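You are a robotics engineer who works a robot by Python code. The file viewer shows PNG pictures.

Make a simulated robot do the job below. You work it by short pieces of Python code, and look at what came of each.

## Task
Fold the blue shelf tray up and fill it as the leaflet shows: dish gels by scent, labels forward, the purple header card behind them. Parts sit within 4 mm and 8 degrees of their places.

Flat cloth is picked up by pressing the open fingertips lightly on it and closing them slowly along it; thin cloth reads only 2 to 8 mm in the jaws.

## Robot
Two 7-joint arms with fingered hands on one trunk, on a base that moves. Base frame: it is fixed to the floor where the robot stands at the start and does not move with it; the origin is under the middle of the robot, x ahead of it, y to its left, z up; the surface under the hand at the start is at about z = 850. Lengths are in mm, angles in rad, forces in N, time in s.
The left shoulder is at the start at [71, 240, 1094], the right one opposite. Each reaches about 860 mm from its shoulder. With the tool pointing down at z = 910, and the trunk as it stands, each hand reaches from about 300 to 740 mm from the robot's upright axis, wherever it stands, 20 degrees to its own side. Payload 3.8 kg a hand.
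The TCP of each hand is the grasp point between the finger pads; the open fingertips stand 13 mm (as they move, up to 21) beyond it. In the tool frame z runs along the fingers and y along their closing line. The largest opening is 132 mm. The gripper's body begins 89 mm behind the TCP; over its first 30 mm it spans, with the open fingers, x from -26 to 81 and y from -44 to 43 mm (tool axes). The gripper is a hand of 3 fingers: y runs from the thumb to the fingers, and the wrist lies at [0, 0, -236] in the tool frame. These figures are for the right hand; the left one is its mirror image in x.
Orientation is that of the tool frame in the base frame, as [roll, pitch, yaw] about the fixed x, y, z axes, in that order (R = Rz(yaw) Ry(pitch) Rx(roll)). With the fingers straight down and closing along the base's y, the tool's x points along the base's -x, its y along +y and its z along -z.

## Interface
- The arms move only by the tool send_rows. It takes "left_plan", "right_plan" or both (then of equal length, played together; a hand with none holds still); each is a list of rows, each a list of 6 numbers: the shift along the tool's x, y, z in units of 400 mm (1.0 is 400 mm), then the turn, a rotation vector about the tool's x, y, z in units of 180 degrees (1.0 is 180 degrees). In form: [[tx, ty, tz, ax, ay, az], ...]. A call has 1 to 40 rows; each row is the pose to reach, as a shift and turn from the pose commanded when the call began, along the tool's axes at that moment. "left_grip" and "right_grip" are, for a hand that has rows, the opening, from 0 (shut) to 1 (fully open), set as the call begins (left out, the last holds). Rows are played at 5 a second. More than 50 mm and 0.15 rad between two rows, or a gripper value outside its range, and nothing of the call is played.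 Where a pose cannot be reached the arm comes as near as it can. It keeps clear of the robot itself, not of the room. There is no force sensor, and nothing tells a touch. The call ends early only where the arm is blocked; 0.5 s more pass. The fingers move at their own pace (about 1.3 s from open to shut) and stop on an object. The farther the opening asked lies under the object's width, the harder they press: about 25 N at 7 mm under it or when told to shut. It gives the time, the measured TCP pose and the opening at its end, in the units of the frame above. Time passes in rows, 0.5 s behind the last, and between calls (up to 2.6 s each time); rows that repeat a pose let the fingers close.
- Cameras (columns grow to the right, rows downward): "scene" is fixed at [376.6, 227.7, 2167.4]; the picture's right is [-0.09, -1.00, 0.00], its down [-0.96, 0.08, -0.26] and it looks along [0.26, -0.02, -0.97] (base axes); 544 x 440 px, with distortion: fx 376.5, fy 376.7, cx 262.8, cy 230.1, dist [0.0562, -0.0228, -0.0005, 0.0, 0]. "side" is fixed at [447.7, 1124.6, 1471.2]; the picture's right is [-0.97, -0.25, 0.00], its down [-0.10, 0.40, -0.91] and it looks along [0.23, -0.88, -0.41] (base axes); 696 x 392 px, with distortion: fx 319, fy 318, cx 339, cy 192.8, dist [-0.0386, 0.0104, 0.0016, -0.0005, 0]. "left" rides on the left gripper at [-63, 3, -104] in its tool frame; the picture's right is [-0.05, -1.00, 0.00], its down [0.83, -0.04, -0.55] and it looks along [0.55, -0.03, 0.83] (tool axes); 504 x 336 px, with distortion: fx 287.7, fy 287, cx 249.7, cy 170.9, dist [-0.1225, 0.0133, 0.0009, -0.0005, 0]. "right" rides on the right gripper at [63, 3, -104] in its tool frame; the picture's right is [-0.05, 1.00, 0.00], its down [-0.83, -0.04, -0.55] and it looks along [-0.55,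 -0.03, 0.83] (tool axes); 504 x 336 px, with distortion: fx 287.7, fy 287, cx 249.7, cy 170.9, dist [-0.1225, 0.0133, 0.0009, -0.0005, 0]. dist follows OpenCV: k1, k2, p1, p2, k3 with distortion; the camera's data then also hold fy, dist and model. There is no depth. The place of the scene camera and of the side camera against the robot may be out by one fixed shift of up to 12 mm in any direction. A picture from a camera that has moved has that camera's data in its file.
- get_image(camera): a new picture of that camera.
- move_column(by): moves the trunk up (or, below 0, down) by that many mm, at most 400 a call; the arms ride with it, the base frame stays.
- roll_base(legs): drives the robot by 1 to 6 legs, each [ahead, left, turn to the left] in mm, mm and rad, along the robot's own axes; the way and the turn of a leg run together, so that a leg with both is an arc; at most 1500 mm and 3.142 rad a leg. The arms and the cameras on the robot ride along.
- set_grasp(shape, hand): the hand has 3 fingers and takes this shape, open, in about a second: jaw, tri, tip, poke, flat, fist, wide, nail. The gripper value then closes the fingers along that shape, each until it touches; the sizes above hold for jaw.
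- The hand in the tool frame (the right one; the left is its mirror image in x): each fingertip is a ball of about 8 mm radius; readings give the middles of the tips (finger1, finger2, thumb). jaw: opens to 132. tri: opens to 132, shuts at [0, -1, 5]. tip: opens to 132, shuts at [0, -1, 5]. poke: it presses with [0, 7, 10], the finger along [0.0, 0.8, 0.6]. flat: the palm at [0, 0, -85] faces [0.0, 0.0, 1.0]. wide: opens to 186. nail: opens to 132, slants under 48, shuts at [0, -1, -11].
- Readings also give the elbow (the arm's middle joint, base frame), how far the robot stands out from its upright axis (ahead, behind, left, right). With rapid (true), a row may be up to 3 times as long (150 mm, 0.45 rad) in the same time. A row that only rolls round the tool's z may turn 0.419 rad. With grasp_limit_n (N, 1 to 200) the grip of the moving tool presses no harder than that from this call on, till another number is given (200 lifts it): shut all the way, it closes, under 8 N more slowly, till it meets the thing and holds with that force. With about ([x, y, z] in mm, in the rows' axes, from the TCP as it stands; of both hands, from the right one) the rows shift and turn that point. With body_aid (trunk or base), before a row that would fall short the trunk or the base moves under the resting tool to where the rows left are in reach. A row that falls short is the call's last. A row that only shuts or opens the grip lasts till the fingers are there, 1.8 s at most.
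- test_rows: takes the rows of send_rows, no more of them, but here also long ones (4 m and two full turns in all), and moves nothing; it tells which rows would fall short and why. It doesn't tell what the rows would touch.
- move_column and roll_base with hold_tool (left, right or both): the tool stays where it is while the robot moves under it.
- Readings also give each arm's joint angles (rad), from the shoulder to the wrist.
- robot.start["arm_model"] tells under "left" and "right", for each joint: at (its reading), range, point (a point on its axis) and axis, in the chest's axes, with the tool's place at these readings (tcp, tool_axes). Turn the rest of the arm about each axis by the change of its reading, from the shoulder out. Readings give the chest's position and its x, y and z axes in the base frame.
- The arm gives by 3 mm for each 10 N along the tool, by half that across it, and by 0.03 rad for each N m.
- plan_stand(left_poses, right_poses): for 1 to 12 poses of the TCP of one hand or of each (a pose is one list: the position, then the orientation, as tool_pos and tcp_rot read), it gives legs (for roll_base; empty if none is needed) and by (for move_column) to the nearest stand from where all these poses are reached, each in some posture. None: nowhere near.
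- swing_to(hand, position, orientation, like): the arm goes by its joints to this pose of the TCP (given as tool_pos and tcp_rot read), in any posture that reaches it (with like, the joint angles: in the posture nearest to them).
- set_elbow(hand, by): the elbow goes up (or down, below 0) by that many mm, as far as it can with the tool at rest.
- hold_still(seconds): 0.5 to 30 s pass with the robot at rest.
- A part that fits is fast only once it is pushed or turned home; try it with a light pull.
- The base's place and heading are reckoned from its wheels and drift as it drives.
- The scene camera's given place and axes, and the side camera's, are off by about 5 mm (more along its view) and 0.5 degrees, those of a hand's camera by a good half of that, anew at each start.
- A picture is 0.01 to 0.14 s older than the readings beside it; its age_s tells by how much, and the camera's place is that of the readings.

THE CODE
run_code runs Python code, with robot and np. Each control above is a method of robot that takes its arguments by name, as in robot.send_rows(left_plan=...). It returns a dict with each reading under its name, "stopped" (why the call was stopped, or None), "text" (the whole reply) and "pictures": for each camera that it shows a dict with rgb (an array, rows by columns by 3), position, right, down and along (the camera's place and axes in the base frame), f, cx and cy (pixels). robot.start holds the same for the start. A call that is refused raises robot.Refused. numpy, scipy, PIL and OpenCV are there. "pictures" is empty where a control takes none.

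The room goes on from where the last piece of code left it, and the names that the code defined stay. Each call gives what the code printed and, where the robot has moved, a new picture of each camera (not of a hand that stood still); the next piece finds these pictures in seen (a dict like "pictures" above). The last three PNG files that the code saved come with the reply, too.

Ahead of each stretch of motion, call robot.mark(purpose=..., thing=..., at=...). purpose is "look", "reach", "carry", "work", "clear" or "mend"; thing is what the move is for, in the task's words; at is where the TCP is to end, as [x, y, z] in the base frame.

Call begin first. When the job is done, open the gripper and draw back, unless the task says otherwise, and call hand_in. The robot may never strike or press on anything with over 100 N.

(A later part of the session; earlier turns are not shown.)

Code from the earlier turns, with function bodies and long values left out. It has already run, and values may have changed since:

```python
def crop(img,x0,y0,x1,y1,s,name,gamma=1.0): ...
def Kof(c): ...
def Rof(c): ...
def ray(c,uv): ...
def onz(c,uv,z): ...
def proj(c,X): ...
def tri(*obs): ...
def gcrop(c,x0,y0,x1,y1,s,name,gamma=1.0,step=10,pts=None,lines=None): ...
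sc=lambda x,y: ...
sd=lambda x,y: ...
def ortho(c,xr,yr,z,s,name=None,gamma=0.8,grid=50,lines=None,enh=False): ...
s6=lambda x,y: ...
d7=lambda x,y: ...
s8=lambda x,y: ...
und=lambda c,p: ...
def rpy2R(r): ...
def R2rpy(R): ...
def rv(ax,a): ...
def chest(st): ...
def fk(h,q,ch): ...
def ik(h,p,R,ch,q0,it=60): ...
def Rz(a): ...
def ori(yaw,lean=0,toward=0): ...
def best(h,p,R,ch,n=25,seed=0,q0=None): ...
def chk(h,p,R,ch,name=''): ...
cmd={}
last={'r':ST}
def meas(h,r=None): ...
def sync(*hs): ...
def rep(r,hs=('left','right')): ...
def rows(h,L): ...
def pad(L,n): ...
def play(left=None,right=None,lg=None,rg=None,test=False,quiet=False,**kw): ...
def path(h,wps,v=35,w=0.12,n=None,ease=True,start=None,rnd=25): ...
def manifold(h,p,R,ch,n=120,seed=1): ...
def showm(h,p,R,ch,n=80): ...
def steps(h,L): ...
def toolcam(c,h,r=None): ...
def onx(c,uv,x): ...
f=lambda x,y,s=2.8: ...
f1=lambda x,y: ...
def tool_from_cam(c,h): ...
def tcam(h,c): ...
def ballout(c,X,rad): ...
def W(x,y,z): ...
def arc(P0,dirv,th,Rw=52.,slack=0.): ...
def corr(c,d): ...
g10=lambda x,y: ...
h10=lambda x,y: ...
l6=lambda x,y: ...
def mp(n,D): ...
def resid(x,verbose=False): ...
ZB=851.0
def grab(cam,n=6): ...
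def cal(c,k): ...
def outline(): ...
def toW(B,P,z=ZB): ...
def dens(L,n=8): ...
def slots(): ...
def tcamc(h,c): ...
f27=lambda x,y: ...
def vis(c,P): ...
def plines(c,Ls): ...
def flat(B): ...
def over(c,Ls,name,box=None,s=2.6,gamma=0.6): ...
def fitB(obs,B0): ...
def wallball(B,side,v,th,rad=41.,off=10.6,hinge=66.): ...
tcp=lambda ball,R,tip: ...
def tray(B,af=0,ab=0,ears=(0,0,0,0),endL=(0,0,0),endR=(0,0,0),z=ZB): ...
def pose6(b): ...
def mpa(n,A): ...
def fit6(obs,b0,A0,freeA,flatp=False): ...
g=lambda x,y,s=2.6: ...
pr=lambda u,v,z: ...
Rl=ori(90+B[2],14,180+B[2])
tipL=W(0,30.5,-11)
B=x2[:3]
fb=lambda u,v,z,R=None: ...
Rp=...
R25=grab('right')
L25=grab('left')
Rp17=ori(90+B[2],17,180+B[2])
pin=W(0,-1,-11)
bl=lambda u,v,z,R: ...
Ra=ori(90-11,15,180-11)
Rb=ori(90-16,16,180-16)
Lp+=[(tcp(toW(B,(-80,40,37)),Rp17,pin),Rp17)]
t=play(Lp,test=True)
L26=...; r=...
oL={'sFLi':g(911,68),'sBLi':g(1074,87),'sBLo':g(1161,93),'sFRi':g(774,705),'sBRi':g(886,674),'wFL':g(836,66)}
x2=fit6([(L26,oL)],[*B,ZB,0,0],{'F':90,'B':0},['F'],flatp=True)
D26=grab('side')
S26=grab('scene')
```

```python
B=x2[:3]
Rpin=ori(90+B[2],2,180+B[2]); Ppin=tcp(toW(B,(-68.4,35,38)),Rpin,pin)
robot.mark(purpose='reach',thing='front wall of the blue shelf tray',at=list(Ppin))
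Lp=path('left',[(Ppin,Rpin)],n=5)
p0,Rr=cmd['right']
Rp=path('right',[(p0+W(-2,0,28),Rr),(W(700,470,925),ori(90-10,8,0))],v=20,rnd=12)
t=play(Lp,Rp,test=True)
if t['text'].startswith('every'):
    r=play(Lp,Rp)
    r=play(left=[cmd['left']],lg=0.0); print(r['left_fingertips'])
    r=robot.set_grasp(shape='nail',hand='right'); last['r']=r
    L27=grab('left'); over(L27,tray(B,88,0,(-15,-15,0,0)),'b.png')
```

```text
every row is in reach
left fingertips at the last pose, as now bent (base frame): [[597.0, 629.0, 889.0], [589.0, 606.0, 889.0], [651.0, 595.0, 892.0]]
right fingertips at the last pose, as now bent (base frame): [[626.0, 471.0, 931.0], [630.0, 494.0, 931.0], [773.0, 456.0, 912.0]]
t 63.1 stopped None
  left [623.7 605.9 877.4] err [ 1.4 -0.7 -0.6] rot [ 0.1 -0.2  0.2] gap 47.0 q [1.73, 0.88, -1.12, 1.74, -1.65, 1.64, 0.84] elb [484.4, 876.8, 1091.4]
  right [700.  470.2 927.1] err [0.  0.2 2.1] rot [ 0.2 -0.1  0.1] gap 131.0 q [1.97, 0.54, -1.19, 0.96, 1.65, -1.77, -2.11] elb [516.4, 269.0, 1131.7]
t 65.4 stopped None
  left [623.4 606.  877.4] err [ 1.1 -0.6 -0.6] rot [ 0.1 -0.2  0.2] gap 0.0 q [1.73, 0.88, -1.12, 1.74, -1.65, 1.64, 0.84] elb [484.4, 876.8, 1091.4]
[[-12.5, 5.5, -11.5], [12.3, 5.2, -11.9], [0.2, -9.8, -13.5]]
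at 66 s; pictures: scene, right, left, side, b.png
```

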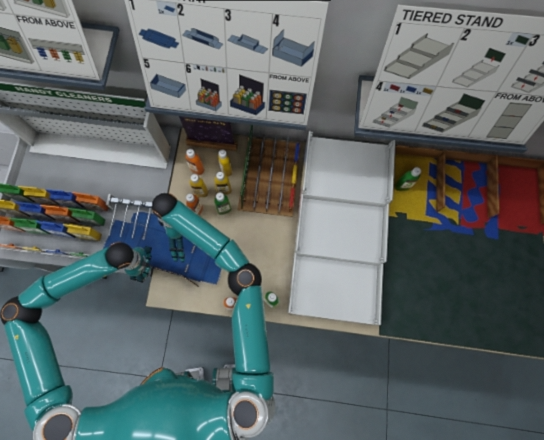

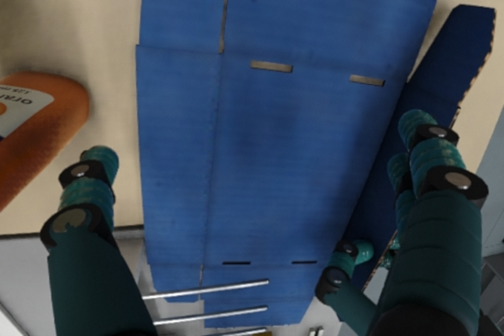

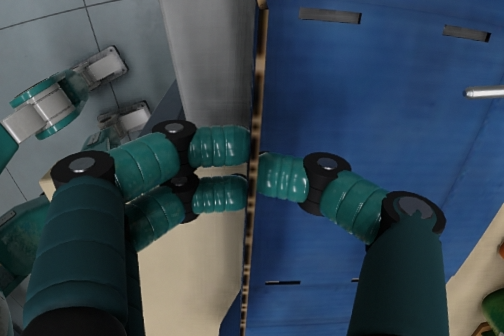

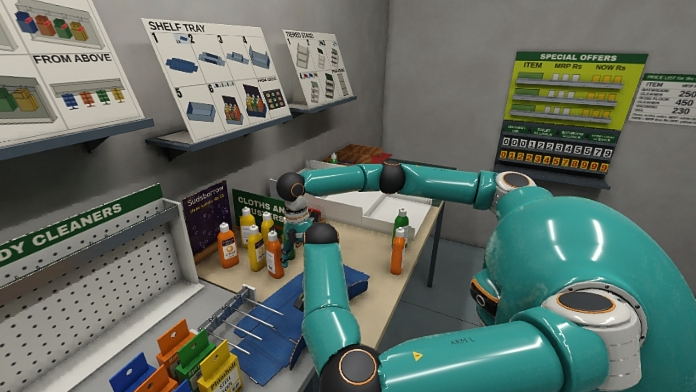

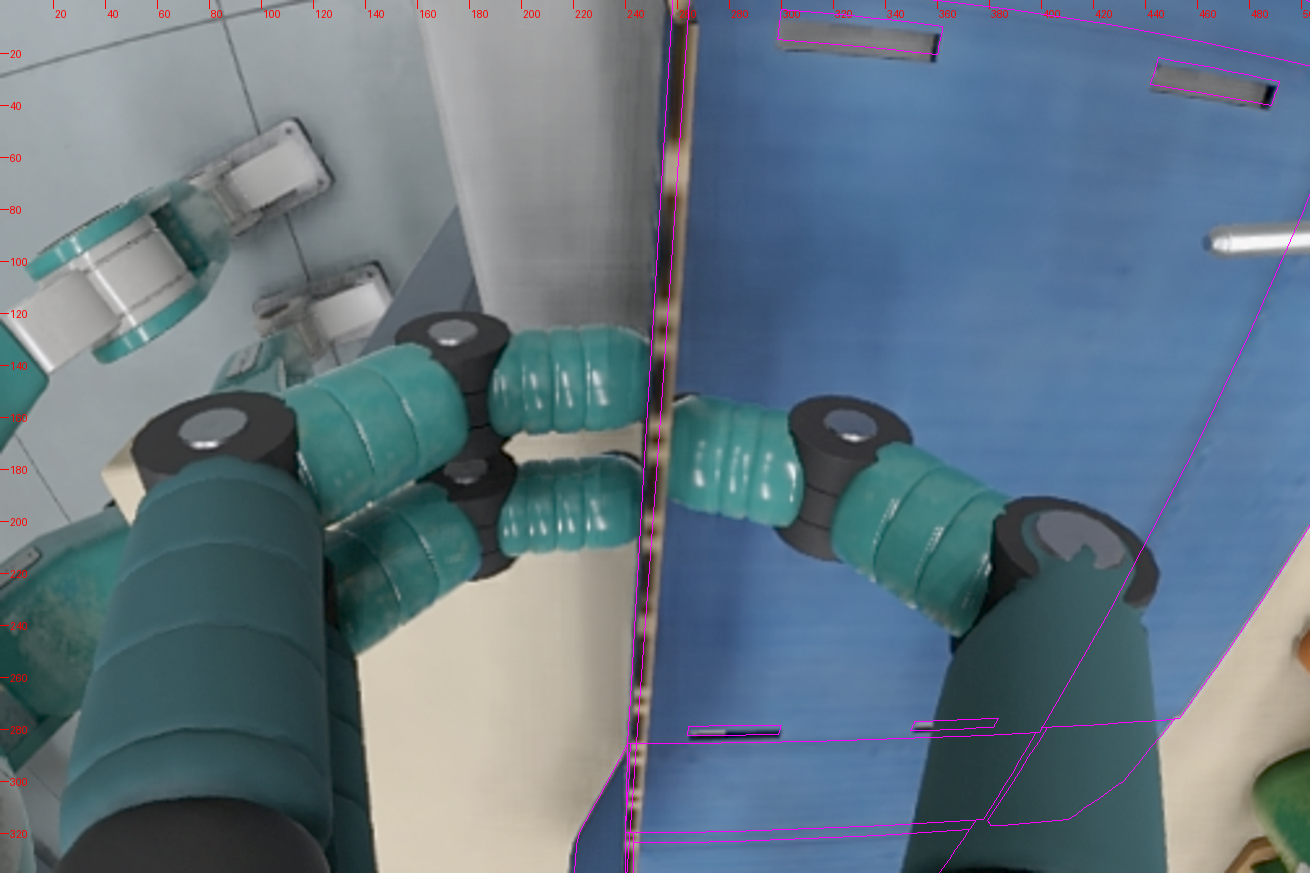

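```python
def Tblank(x,y,yaw,dz=0,tilt=0,roll=0,piv=(-66,0,-2.4)):
    R=Rz(yaw)@rv([0,1,0],np.radians(-tilt))@rv([1,0,0],np.radians(roll)); piv=np.array(piv,float)
    return W(x,y,ZB+dz)+Rz(yaw)@piv-R@piv,R
def grasp_of(h,T): p,R=cmd[h]; return T[1].T@(p-T[0]),T[1].T@R
def held(G,T): return T[0]+T[1]@G[0],T[1]@G[1]
G=grasp_of('left',Tblank(*B))
wp=[held(G,Tblank(668,545,-20,6,1.5)),held(G,Tblank(625,505,-8,6,3)),held(G,Tblank(596,470,0,2.5,9))]
robot.mark(purpose='carry',thing='blue shelf tray blank',at=list(wp[-1][0]))
Lp=path('left',wp,v=14,w=0.06,rnd=10)
Rb=ori(90,21,0); tipT=W(0,-32,-11.7)
Rp=path('right',[(tcp(W(726,447,903),Rb,tipT),Rb)],n=len(Lp))
t=play(Lp,Rp,test=True)
if t['text'].startswith('every'):
    r=play(Lp,Rp,rg=45/132); print(r['right_fingertips'])
    R28=grab('right'); L28=grab('left')
    def trayT(T,*a,**k): return [T[0]+(L-W(0,0,ZB))@T[1].T for L in tray([0,0,0],*a,**k)]
    T=Tblank(596,470,0,2.5,9)
    over(R28,trayT(T,88,0,(-15,-15,0,0)),'a.png'); over(L28,trayT(T,88,0,(-15,-15,0,0)),'b.png')
```

```text
every row is in reach
left fingertips at the last pose, as now bent (base frame): [[515.0, 517.0, 890.0], [515.0, 493.0, 890.0], [529.0, 505.0, 895.0]]
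right fingertips at the last pose, as now bent (base frame): [[622.0, 435.0, 926.0], [622.0, 459.0, 926.0], [761.0, 447.0, 874.0]]
t 69.2 stopped None
  left [520.4 504.8 879.8] err [-2.  -0.2  0.2] rot [ 0.3  0.3 -0.2] gap 0.0 q [1.8, 0.64, -1.17, 2.04, -1.8, 1.72, 1.75] elb [509.5, 798.8, 1082.8]
  right [692.1 447.3 903.2] err [ 0.2  0.3 -0.3] rot [-0.1  0.1 -0.1] gap 46.8 q [1.96, 0.41, -1.2, 0.58, 1.7, -1.92, -2.51] elb [514.7, 305.1, 1113.1]
[[12.3, 29.0, -11.3], [-12.5, 29.5, -10.7], [0.5, -32.5, -11.3]]
at 69 s; pictures: scene, right, left, side, a.png, b.png
```

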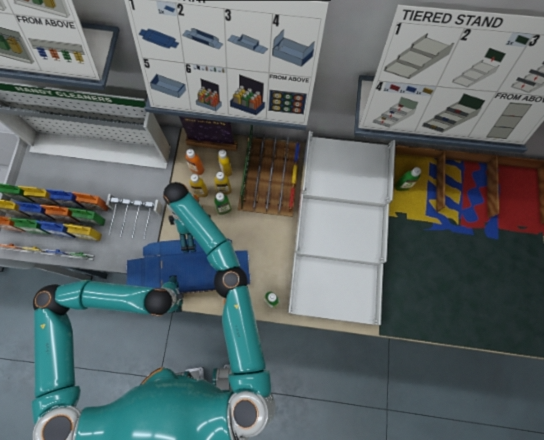

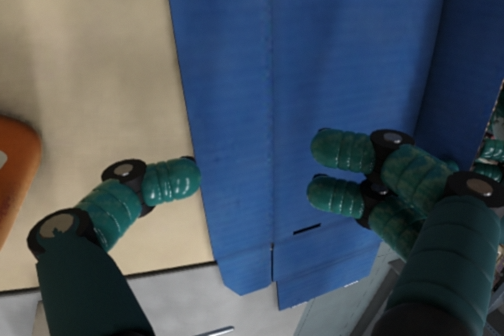

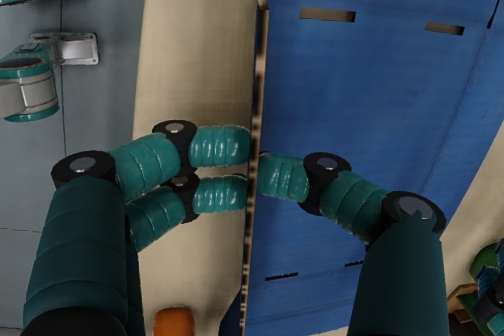

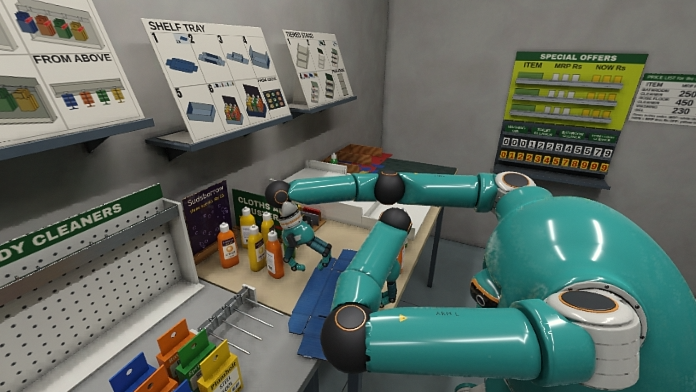

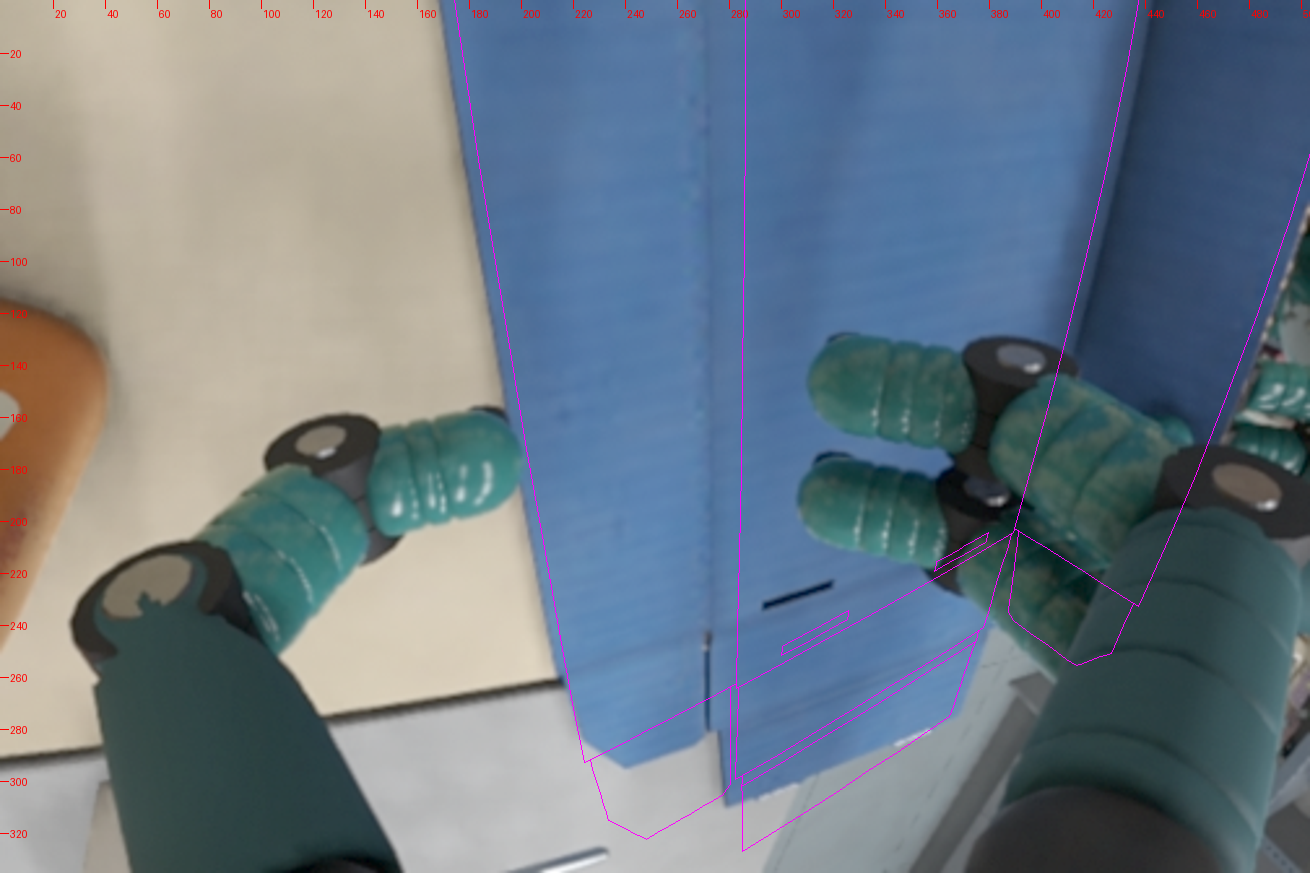

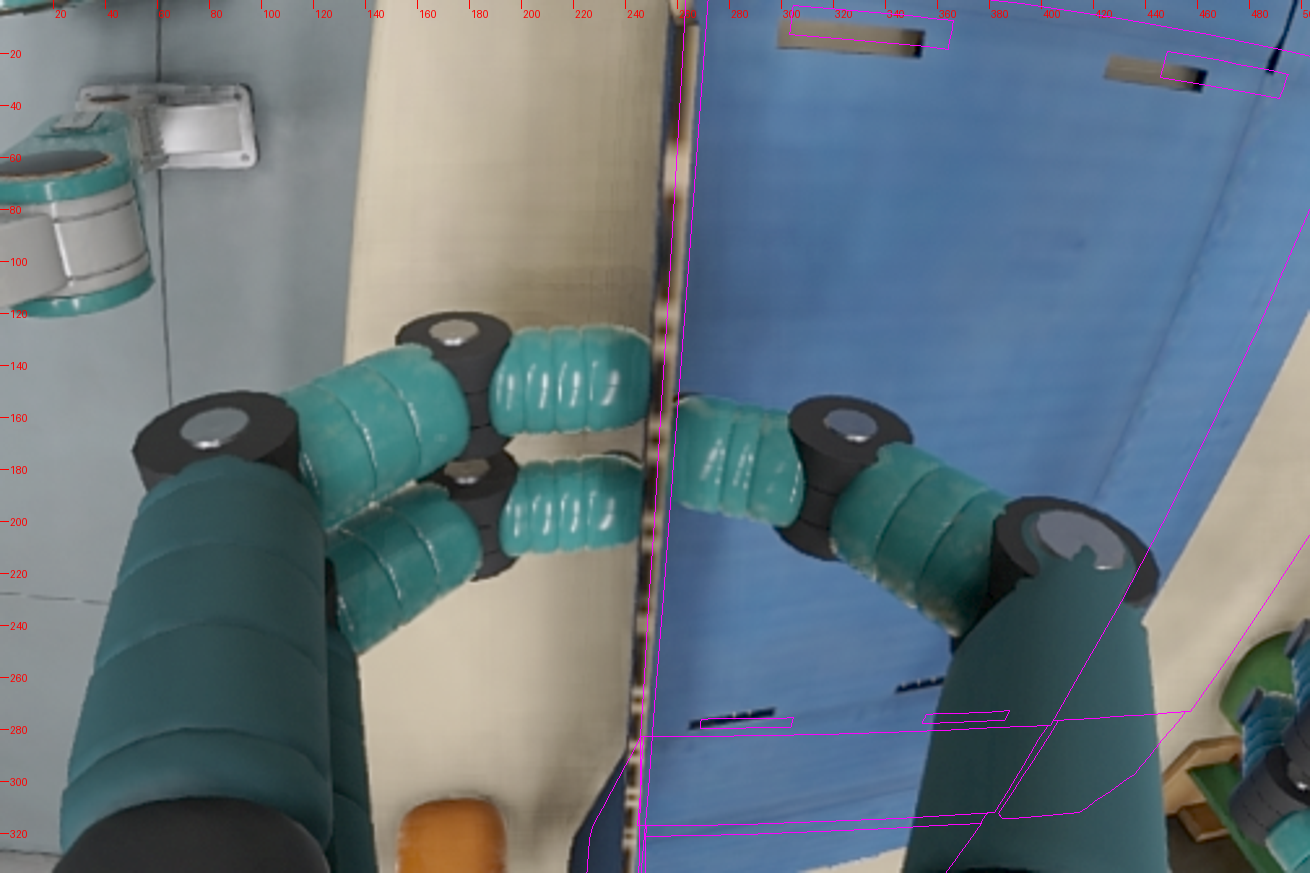

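```python
oL={'sFLo':g(778,33),'sFLi':g(923,44),'sBLi':g(1106,67),'sBLo':g(1204,81),'sFRo':g(689,725),'sFRi':g(775,712),'sBRi':g(895,689),'wFL':g(698,25)}
oR={'sBLo':g(762,607),'sBLi':g(833,583),'eBL':g(727,806),'wBL':g(559,679)}
x3=fit6([(L28,oL),(R28,oR)],[596,470,0,ZB+5,0,0],{'F':80,'B':0},['F'])
T=pose6(x3[:6])
over(R28,trayT(T,x3[6],0,(-15,-15,0,0)),'a.png'); over(L28,trayT(T,x3[6],0,(-15,-15,0,0)),'b.png')
for p in [(118.4,0,0),(118.4,-96,0),(118.4,96,0),(-66,0,0)]: print(T[0]+T[1]@np.array(p))
```

```text
fit [592.5, 467.6, -0.1, 854.5, 0.6, 1.7, 78.5] rms 0.51
[710.8 467.4 850.9]
[710.6 371.4 850. ]
[711.  563.4 851.9]
[526.5 467.7 856.6]
at 69 s; pictures: a.png, b.png
```

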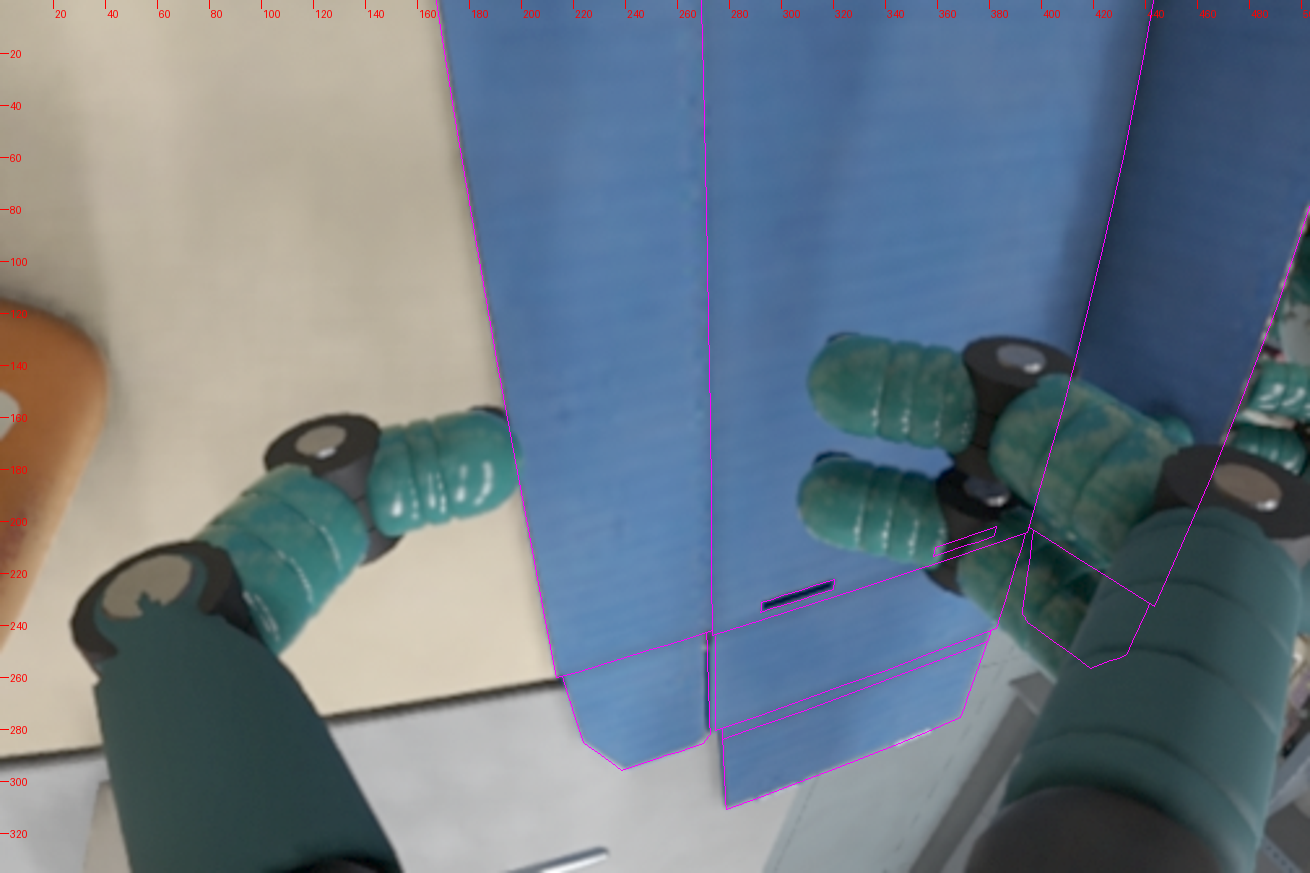

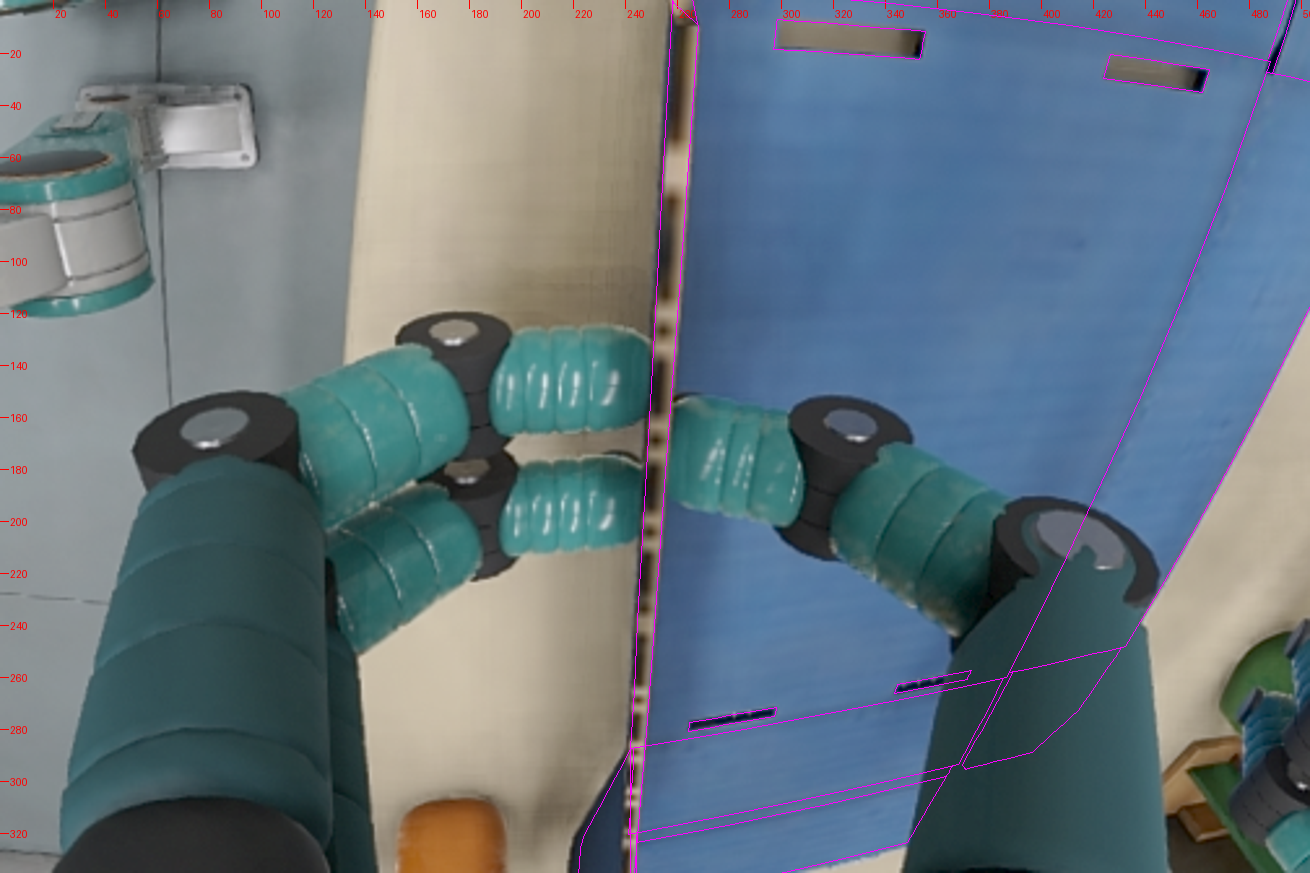

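```python
wp=[held(G,Tblank(597,470,0,1,22))]
robot.mark(purpose='carry',thing='blue shelf tray blank',at=list(wp[-1][0]))
Lp=path('left',wp,n=4,ease=False)
t=play(Lp,test=True)
if t['text'].startswith('every'):
    r=play(Lp)
    R29=grab('right'); L29=grab('left')
    T=Tblank(594,468,0,2,5)
    over(R29,trayT(T,75,0,(-15,-15,0,0)),'a.png'); over(L29,trayT(T,75,0,(-15,-15,0,0)),'b.png')
```

```text
every row is in reach
left fingertips at the last pose, as now bent (base frame): [[507.0, 517.0, 884.0], [507.0, 493.0, 884.0], [520.0, 505.0, 892.0]]
t 70.3 stopped None
  left [517.  504.2 876.2] err [-0.2 -0.8  0.5] rot [-0.2  0.1 -0.2] gap 0.0 q [1.83, 0.63, -1.27, 2.21, -2.03, 1.75, 1.93] elb [509.6, 789.8, 1083.9]
at 70 s; pictures: scene, left, side, a.png, b.png
```

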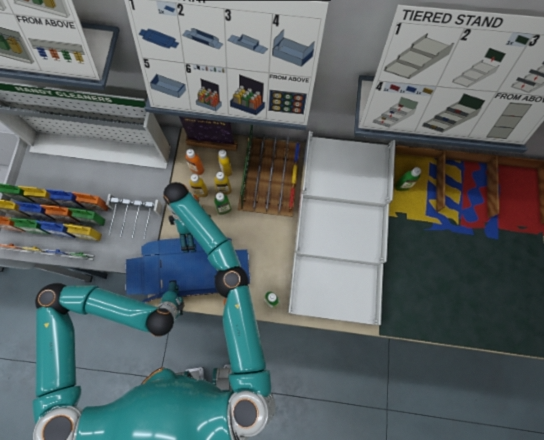

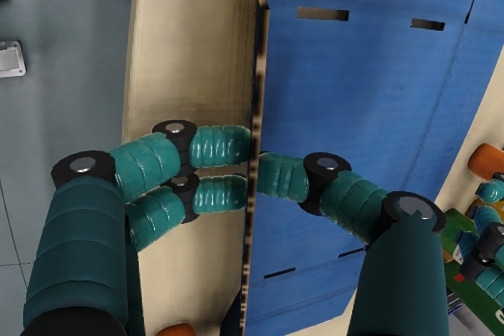

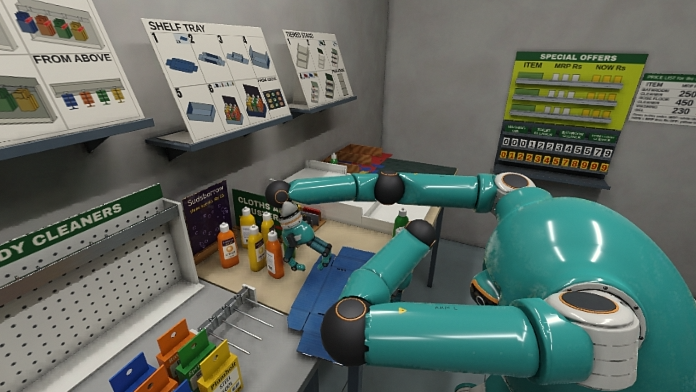

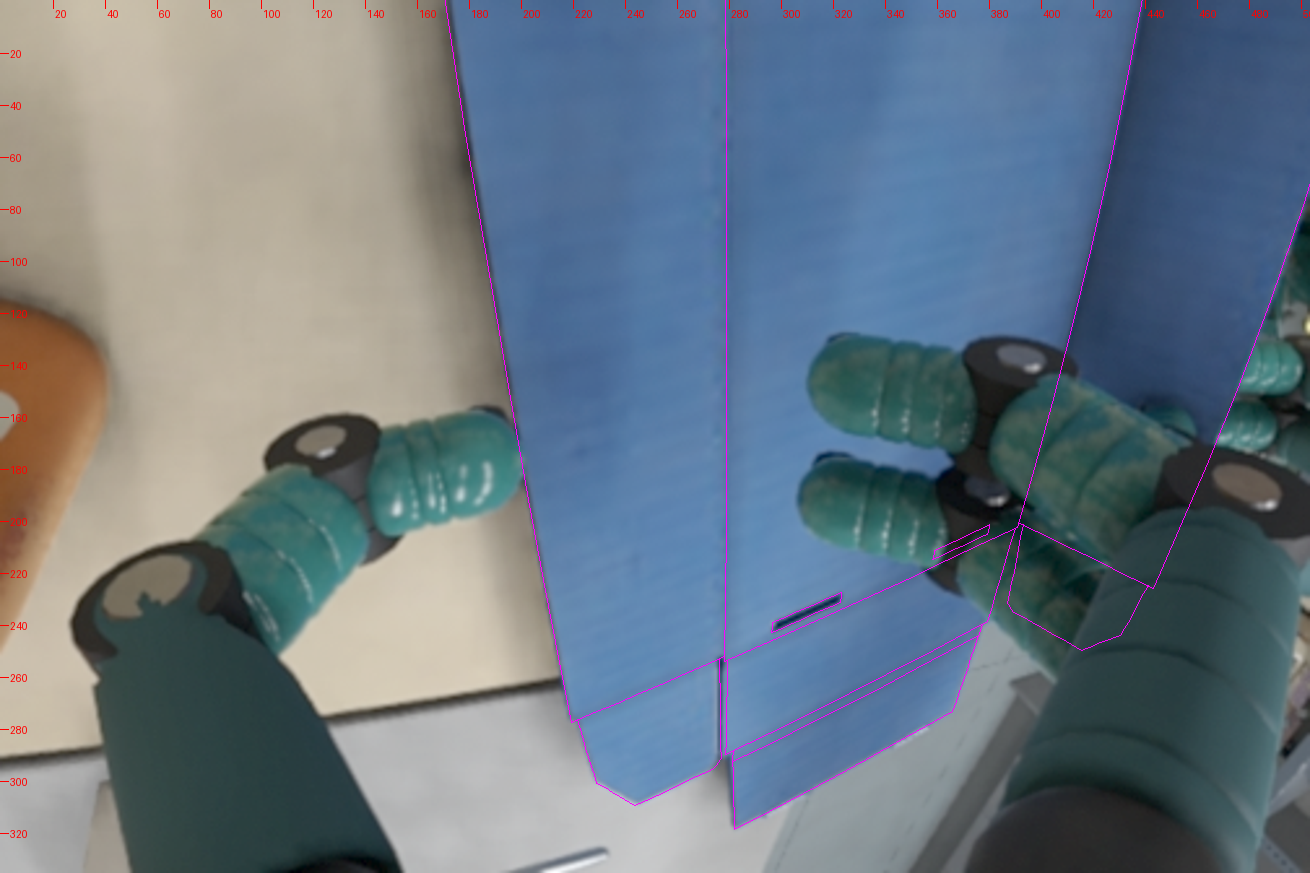

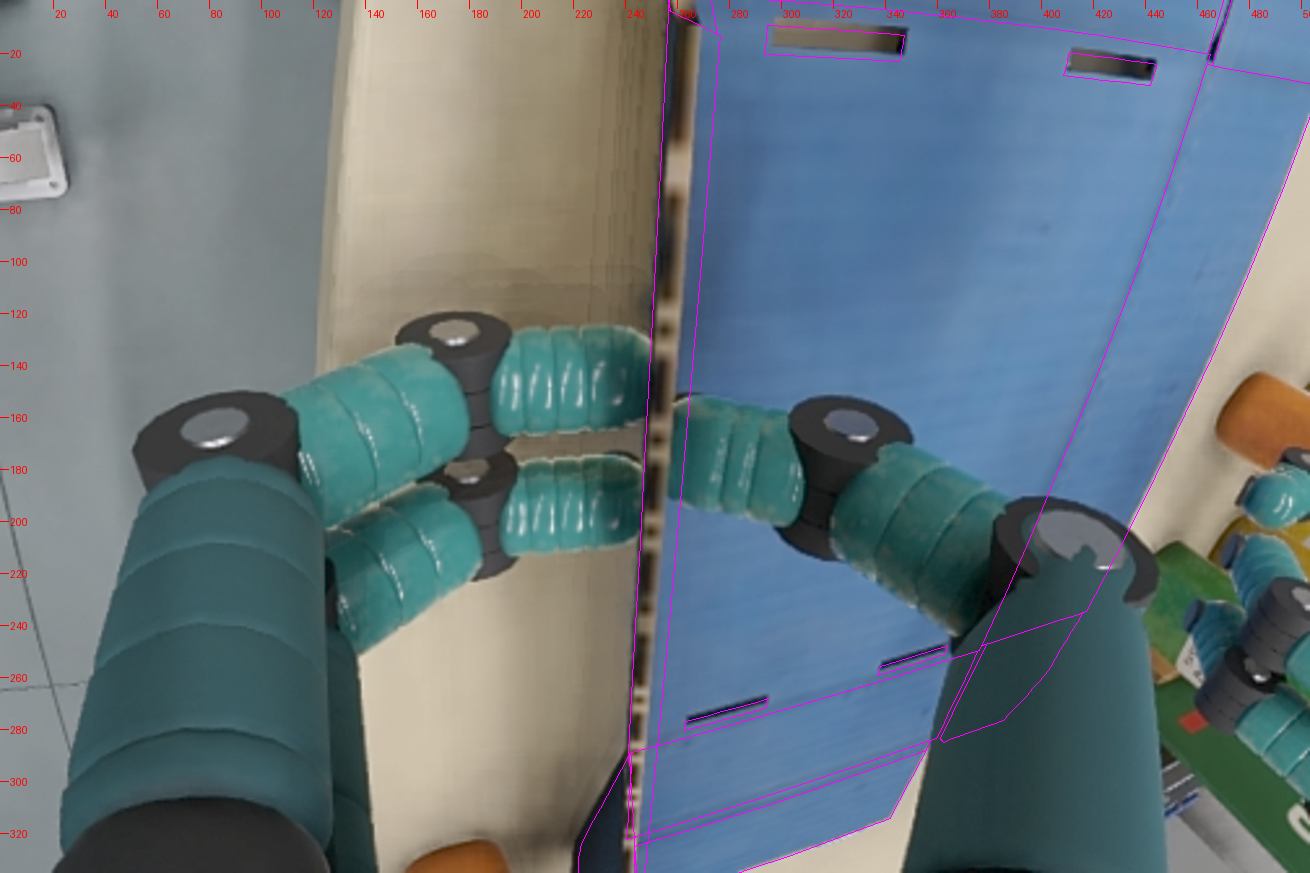

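```python
robot.mark(purpose='reach',thing='back wall of the blue shelf tray',at=list(tcp(W(700,445,862),Rb,tipT)))
tb=lambda x,y,z:(tcp(W(x,y,z),Rb,tipT),Rb)
Rp=path('right',[tb(725,445,872),tb(722,445,862),tb(700,445,862)],v=10,rnd=4)
Lp=path('left',[held(G,Tblank(597,470,0,1,24.5))],n=2,ease=False)
t=play(Lp,Rp,test=True)
if t['text'].startswith('every'):
    r=play(Lp,Rp); print(r['right_fingertips'])
    R30=grab('right'); T=Tblank(594,468,0,2,7.5)
    over(R30,trayT(T,75,0,(-15,-15,0,0)),'a.png')
```

```text
every row is in reach
left fingertips at the last pose, as now bent (base frame): [[506.0, 517.0, 883.0], [506.0, 493.0, 883.0], [518.0, 505.0, 892.0]]
right fingertips at the last pose, as now bent (base frame): [[643.0, 433.0, 884.0], [643.0, 457.0, 884.0], [700.0, 445.0, 862.0]]
t 72.4 stopped None
  left [516.1 505.2 874.5] err [ 0.   0.2 -0.6] rot [ 0.2 -0.1 -0.2] gap 0.0 q [1.9, 0.62, -1.35, 2.24, -2.05, 1.72, 1.99] elb [513.2, 784.0, 1105.1]
  right [667.5 445.4 863.3] err [1.6 0.4 0.8] rot [-0.1  0.  -0.1] gap 47.0 q [1.85, 0.51, -1.17, 0.87, 1.7, -1.85, -2.35] elb [516.6, 265.3, 1084.7]
[[12.3, 29.0, -11.3], [-12.5, 29.5, -10.7], [0.5, -32.5, -11.3]]
at 72 s; pictures: scene, right, side, a.png
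```

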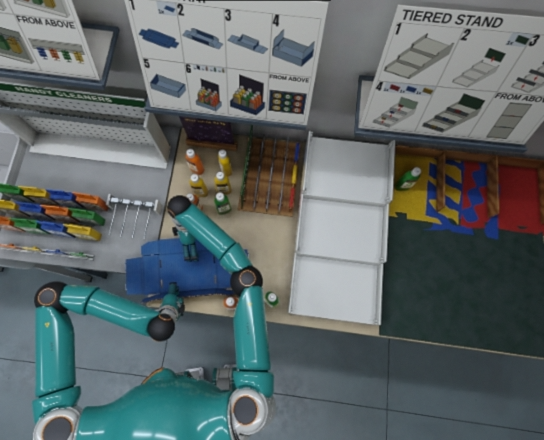

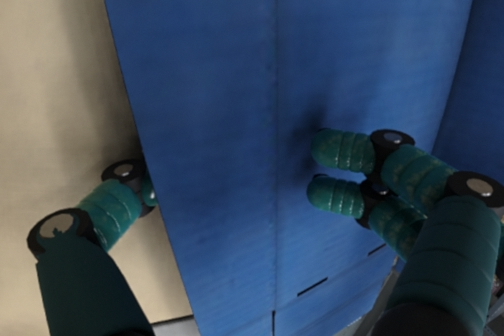

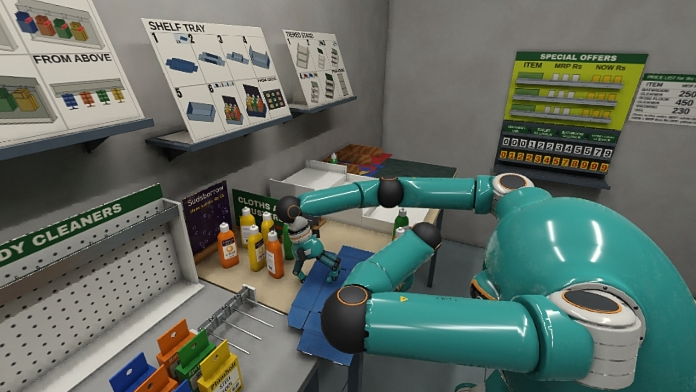

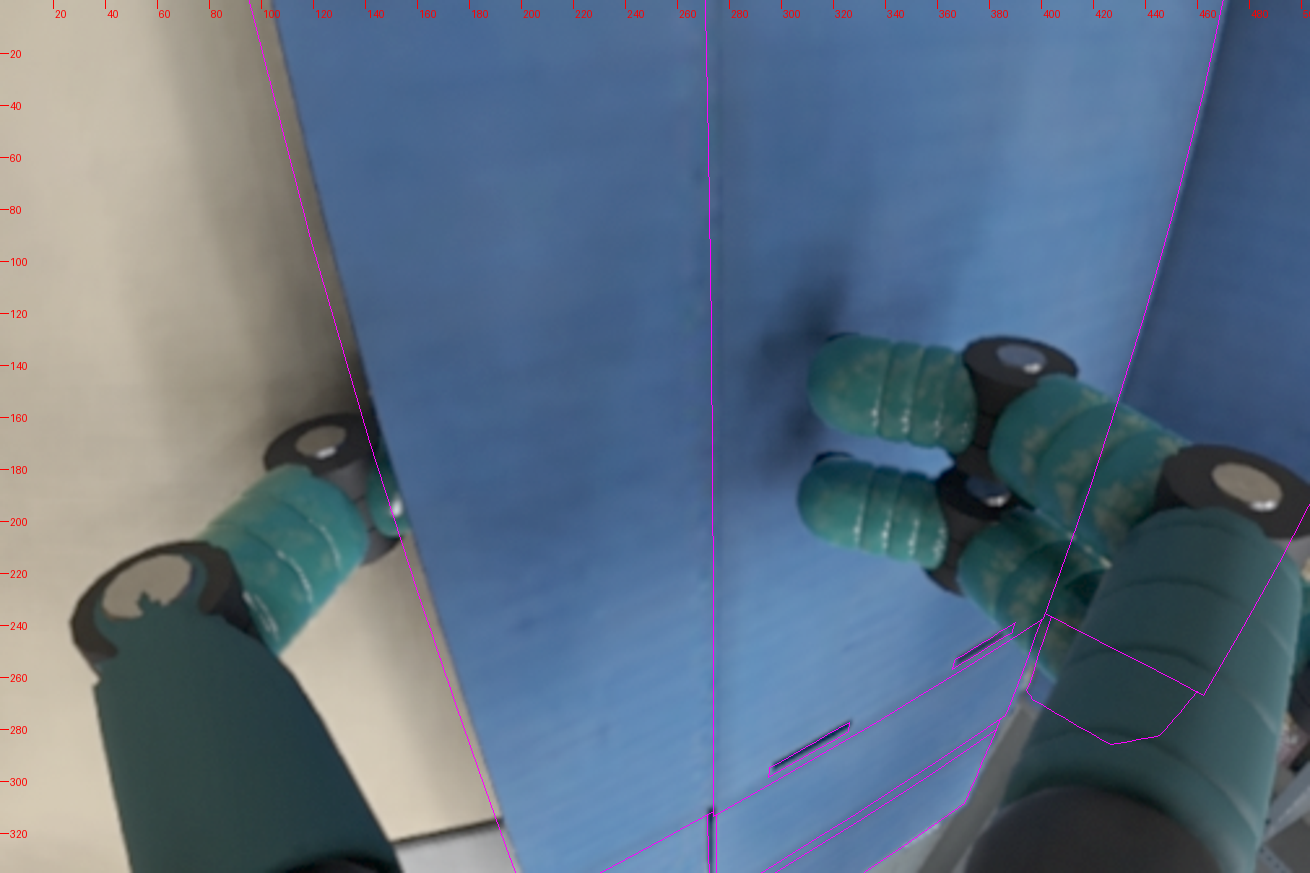

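```python
robot.mark(purpose='carry',thing='blue shelf tray blank',at=list(held(G,Tblank(597,470,0,-1,7))[0]))
Lp=path('left',[held(G,Tblank(597,470,0,-1,7))],n=4,ease=False)
r=play(Lp)
Rhold=ori(90,8,90)
robot.mark(purpose='reach',thing='floor of the blue shelf tray',at=[556,515,862])
Lp=[cmd['left']]+path('left',[(W(554,515,886),Rhold)],n=4,ease=False)
r=play(Lp,lg=64/132); print(r['left_fingertips'])
R31=grab('right'); L31=grab('left'); T=Tblank(593,468,0,0,6)
over(R31,trayT(T,88,0,(-15,-15,0,0)),'a.png'); over(L31,trayT(T,88,0,(-15,-15,0,0)),'b.png')
```

```text
t 73.7 stopped None
  left [523.5 504.5 877.3] err [-0.9 -0.5  0.9] rot [0.2 0.1 0.2] gap 0.0 q [1.86, 0.67, -1.23, 2.02, -1.74, 1.64, 1.74] elb [510.4, 800.8, 1097.6]
t 76.6 stopped None
  left [553.3 514.3 886.3] err [-0.7 -0.7  0.3] rot [-0.1 -0.2 -0. ] gap 63.8 q [1.78, 0.77, -1.13, 1.89, -1.6, 1.54, 1.49] elb [497.9, 842.0, 1087.4]
[[-12.4, 40.3, 0.2], [12.1, 40.3, 0.0], [-0.2, -41.1, -0.9]]
at 77 s; pictures: scene, right, left, side, a.png, b.png
```

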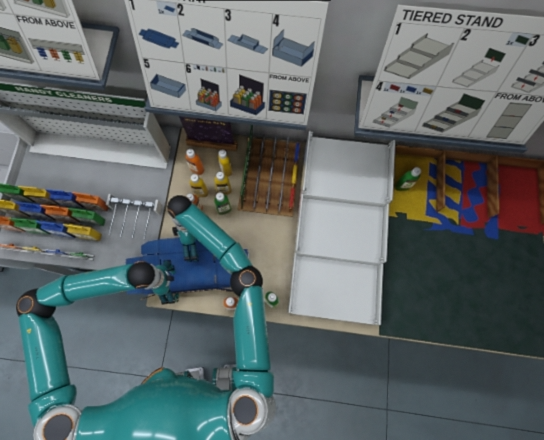

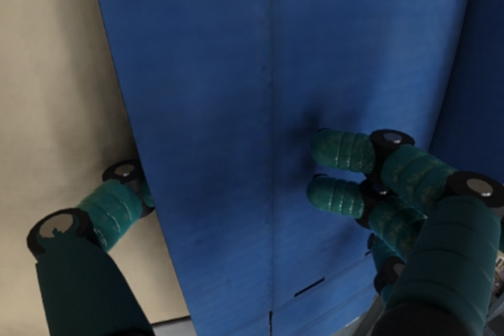

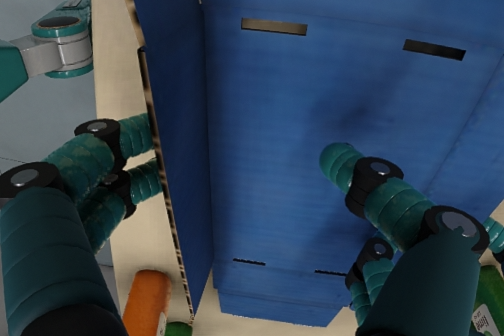

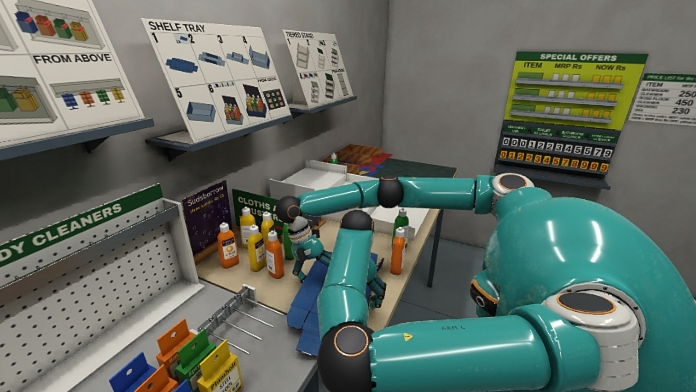

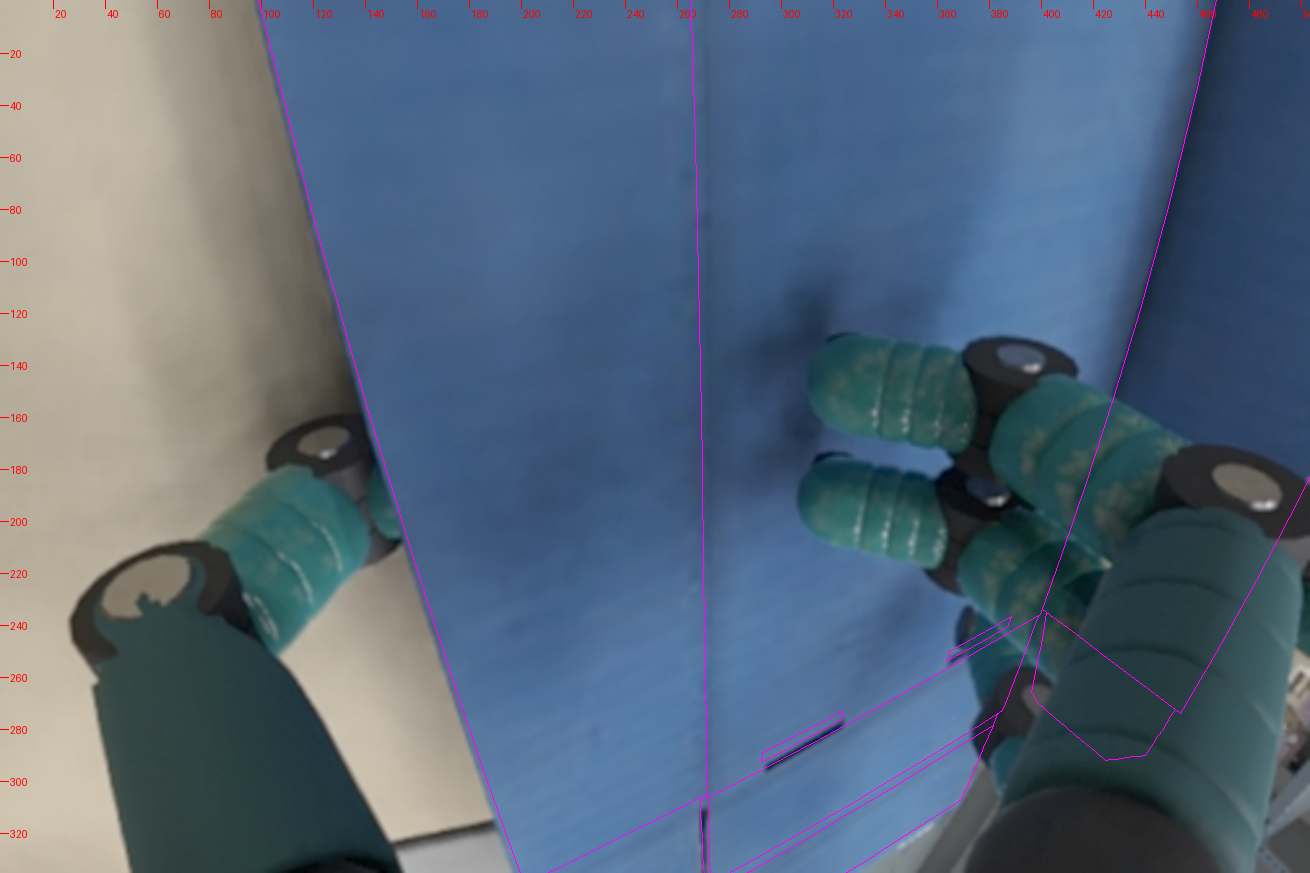

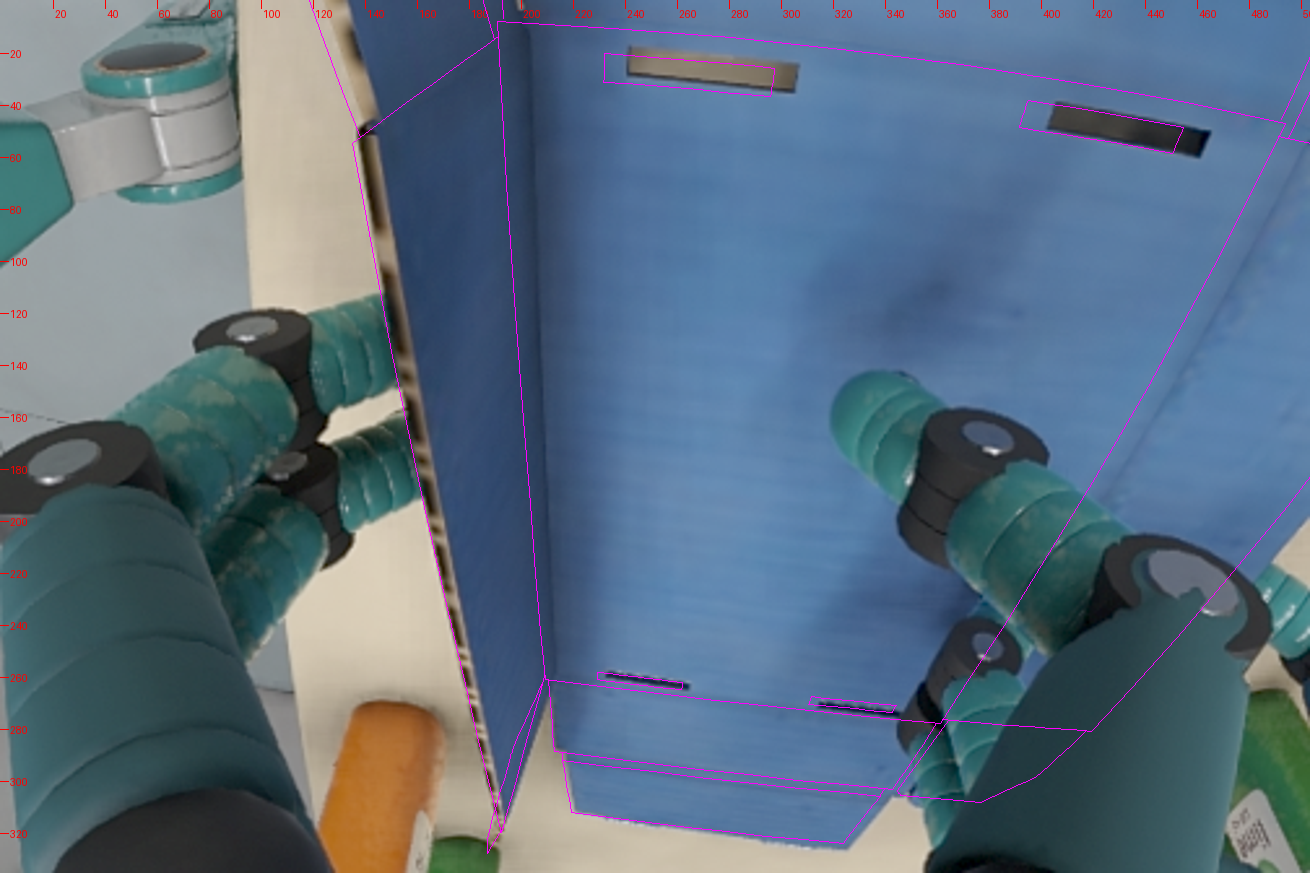

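```python
B=np.array([595.5,469,0.]); Rhold=ori(90,8.2,79)
Lp=[(W(x,515,z),Rhold) for x,z in ((556,879),(557.5,871),(558,864),(558,858),(558,855))]
Rp=[cmd['right']]*2+[tb(701,445,863),tb(702,445,864),tb(703,445,865)]
Rp+=[(tcp(wallball(B,1,-24,t,rad=43.5,off=11),Rb,tipT),Rb) for t in (40,50,60,72,84,96,108)]
robot.mark(purpose='work',thing='back wall of the blue shelf tray',at=list(Rp[-1][0]))
t=play(Lp,Rp,test=True)
if t['text'].startswith('every'):
    r=play(Lp,Rp); print(r['left_fingertips'],r['right_fingertips'])
    R32=grab('right'); L32=grab('left')
    over(R32,tray(B,88,105,(-15,-15,0,0)),'a.png'); over(L32,tray(B,88,105,(-15,-15,0,0)),'b.png')
```

```text
every row is in reach
left fingertips at the last pose, as now bent (base frame): [[517.0, 527.0, 855.0], [517.0, 503.0, 858.0], [598.0, 515.0, 855.0]]
right fingertips at the last pose, as now bent (base frame): [[601.0, 433.0, 918.0], [601.0, 457.0, 918.0], [658.0, 445.0, 897.0]]
t 79.5 stopped None
  left [557.1 512.3 863. ] err [-0.9 -2.7  8. ] rot [-0.3 -1.4 -0.3] gap 63.5 q [1.75, 0.76, -1.16, 1.86, -1.63, 1.5, 1.46] elb [499.1, 839.4, 1076.5]
  right [624.6 444.9 897.6] err [ 0.1 -0.1  1.3] rot [ 0.1 -0.3 -0. ] gap 43.5 q [1.89, 0.66, -1.22, 1.2, 1.85, -1.82, -2.15] elb [512.6, 220.1, 1108.7]
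[[-12.4, 40.3, 0.2], [12.1, 40.3, 0.0], [0.6, -39.3, -2.4]] [[12.3, 29.0, -11.3], [-12.5, 29.5, -10.7], [0.0, -31.4, -13.7]]
at 79 s; pictures: scene, right, left, side, a.png, b.png
```

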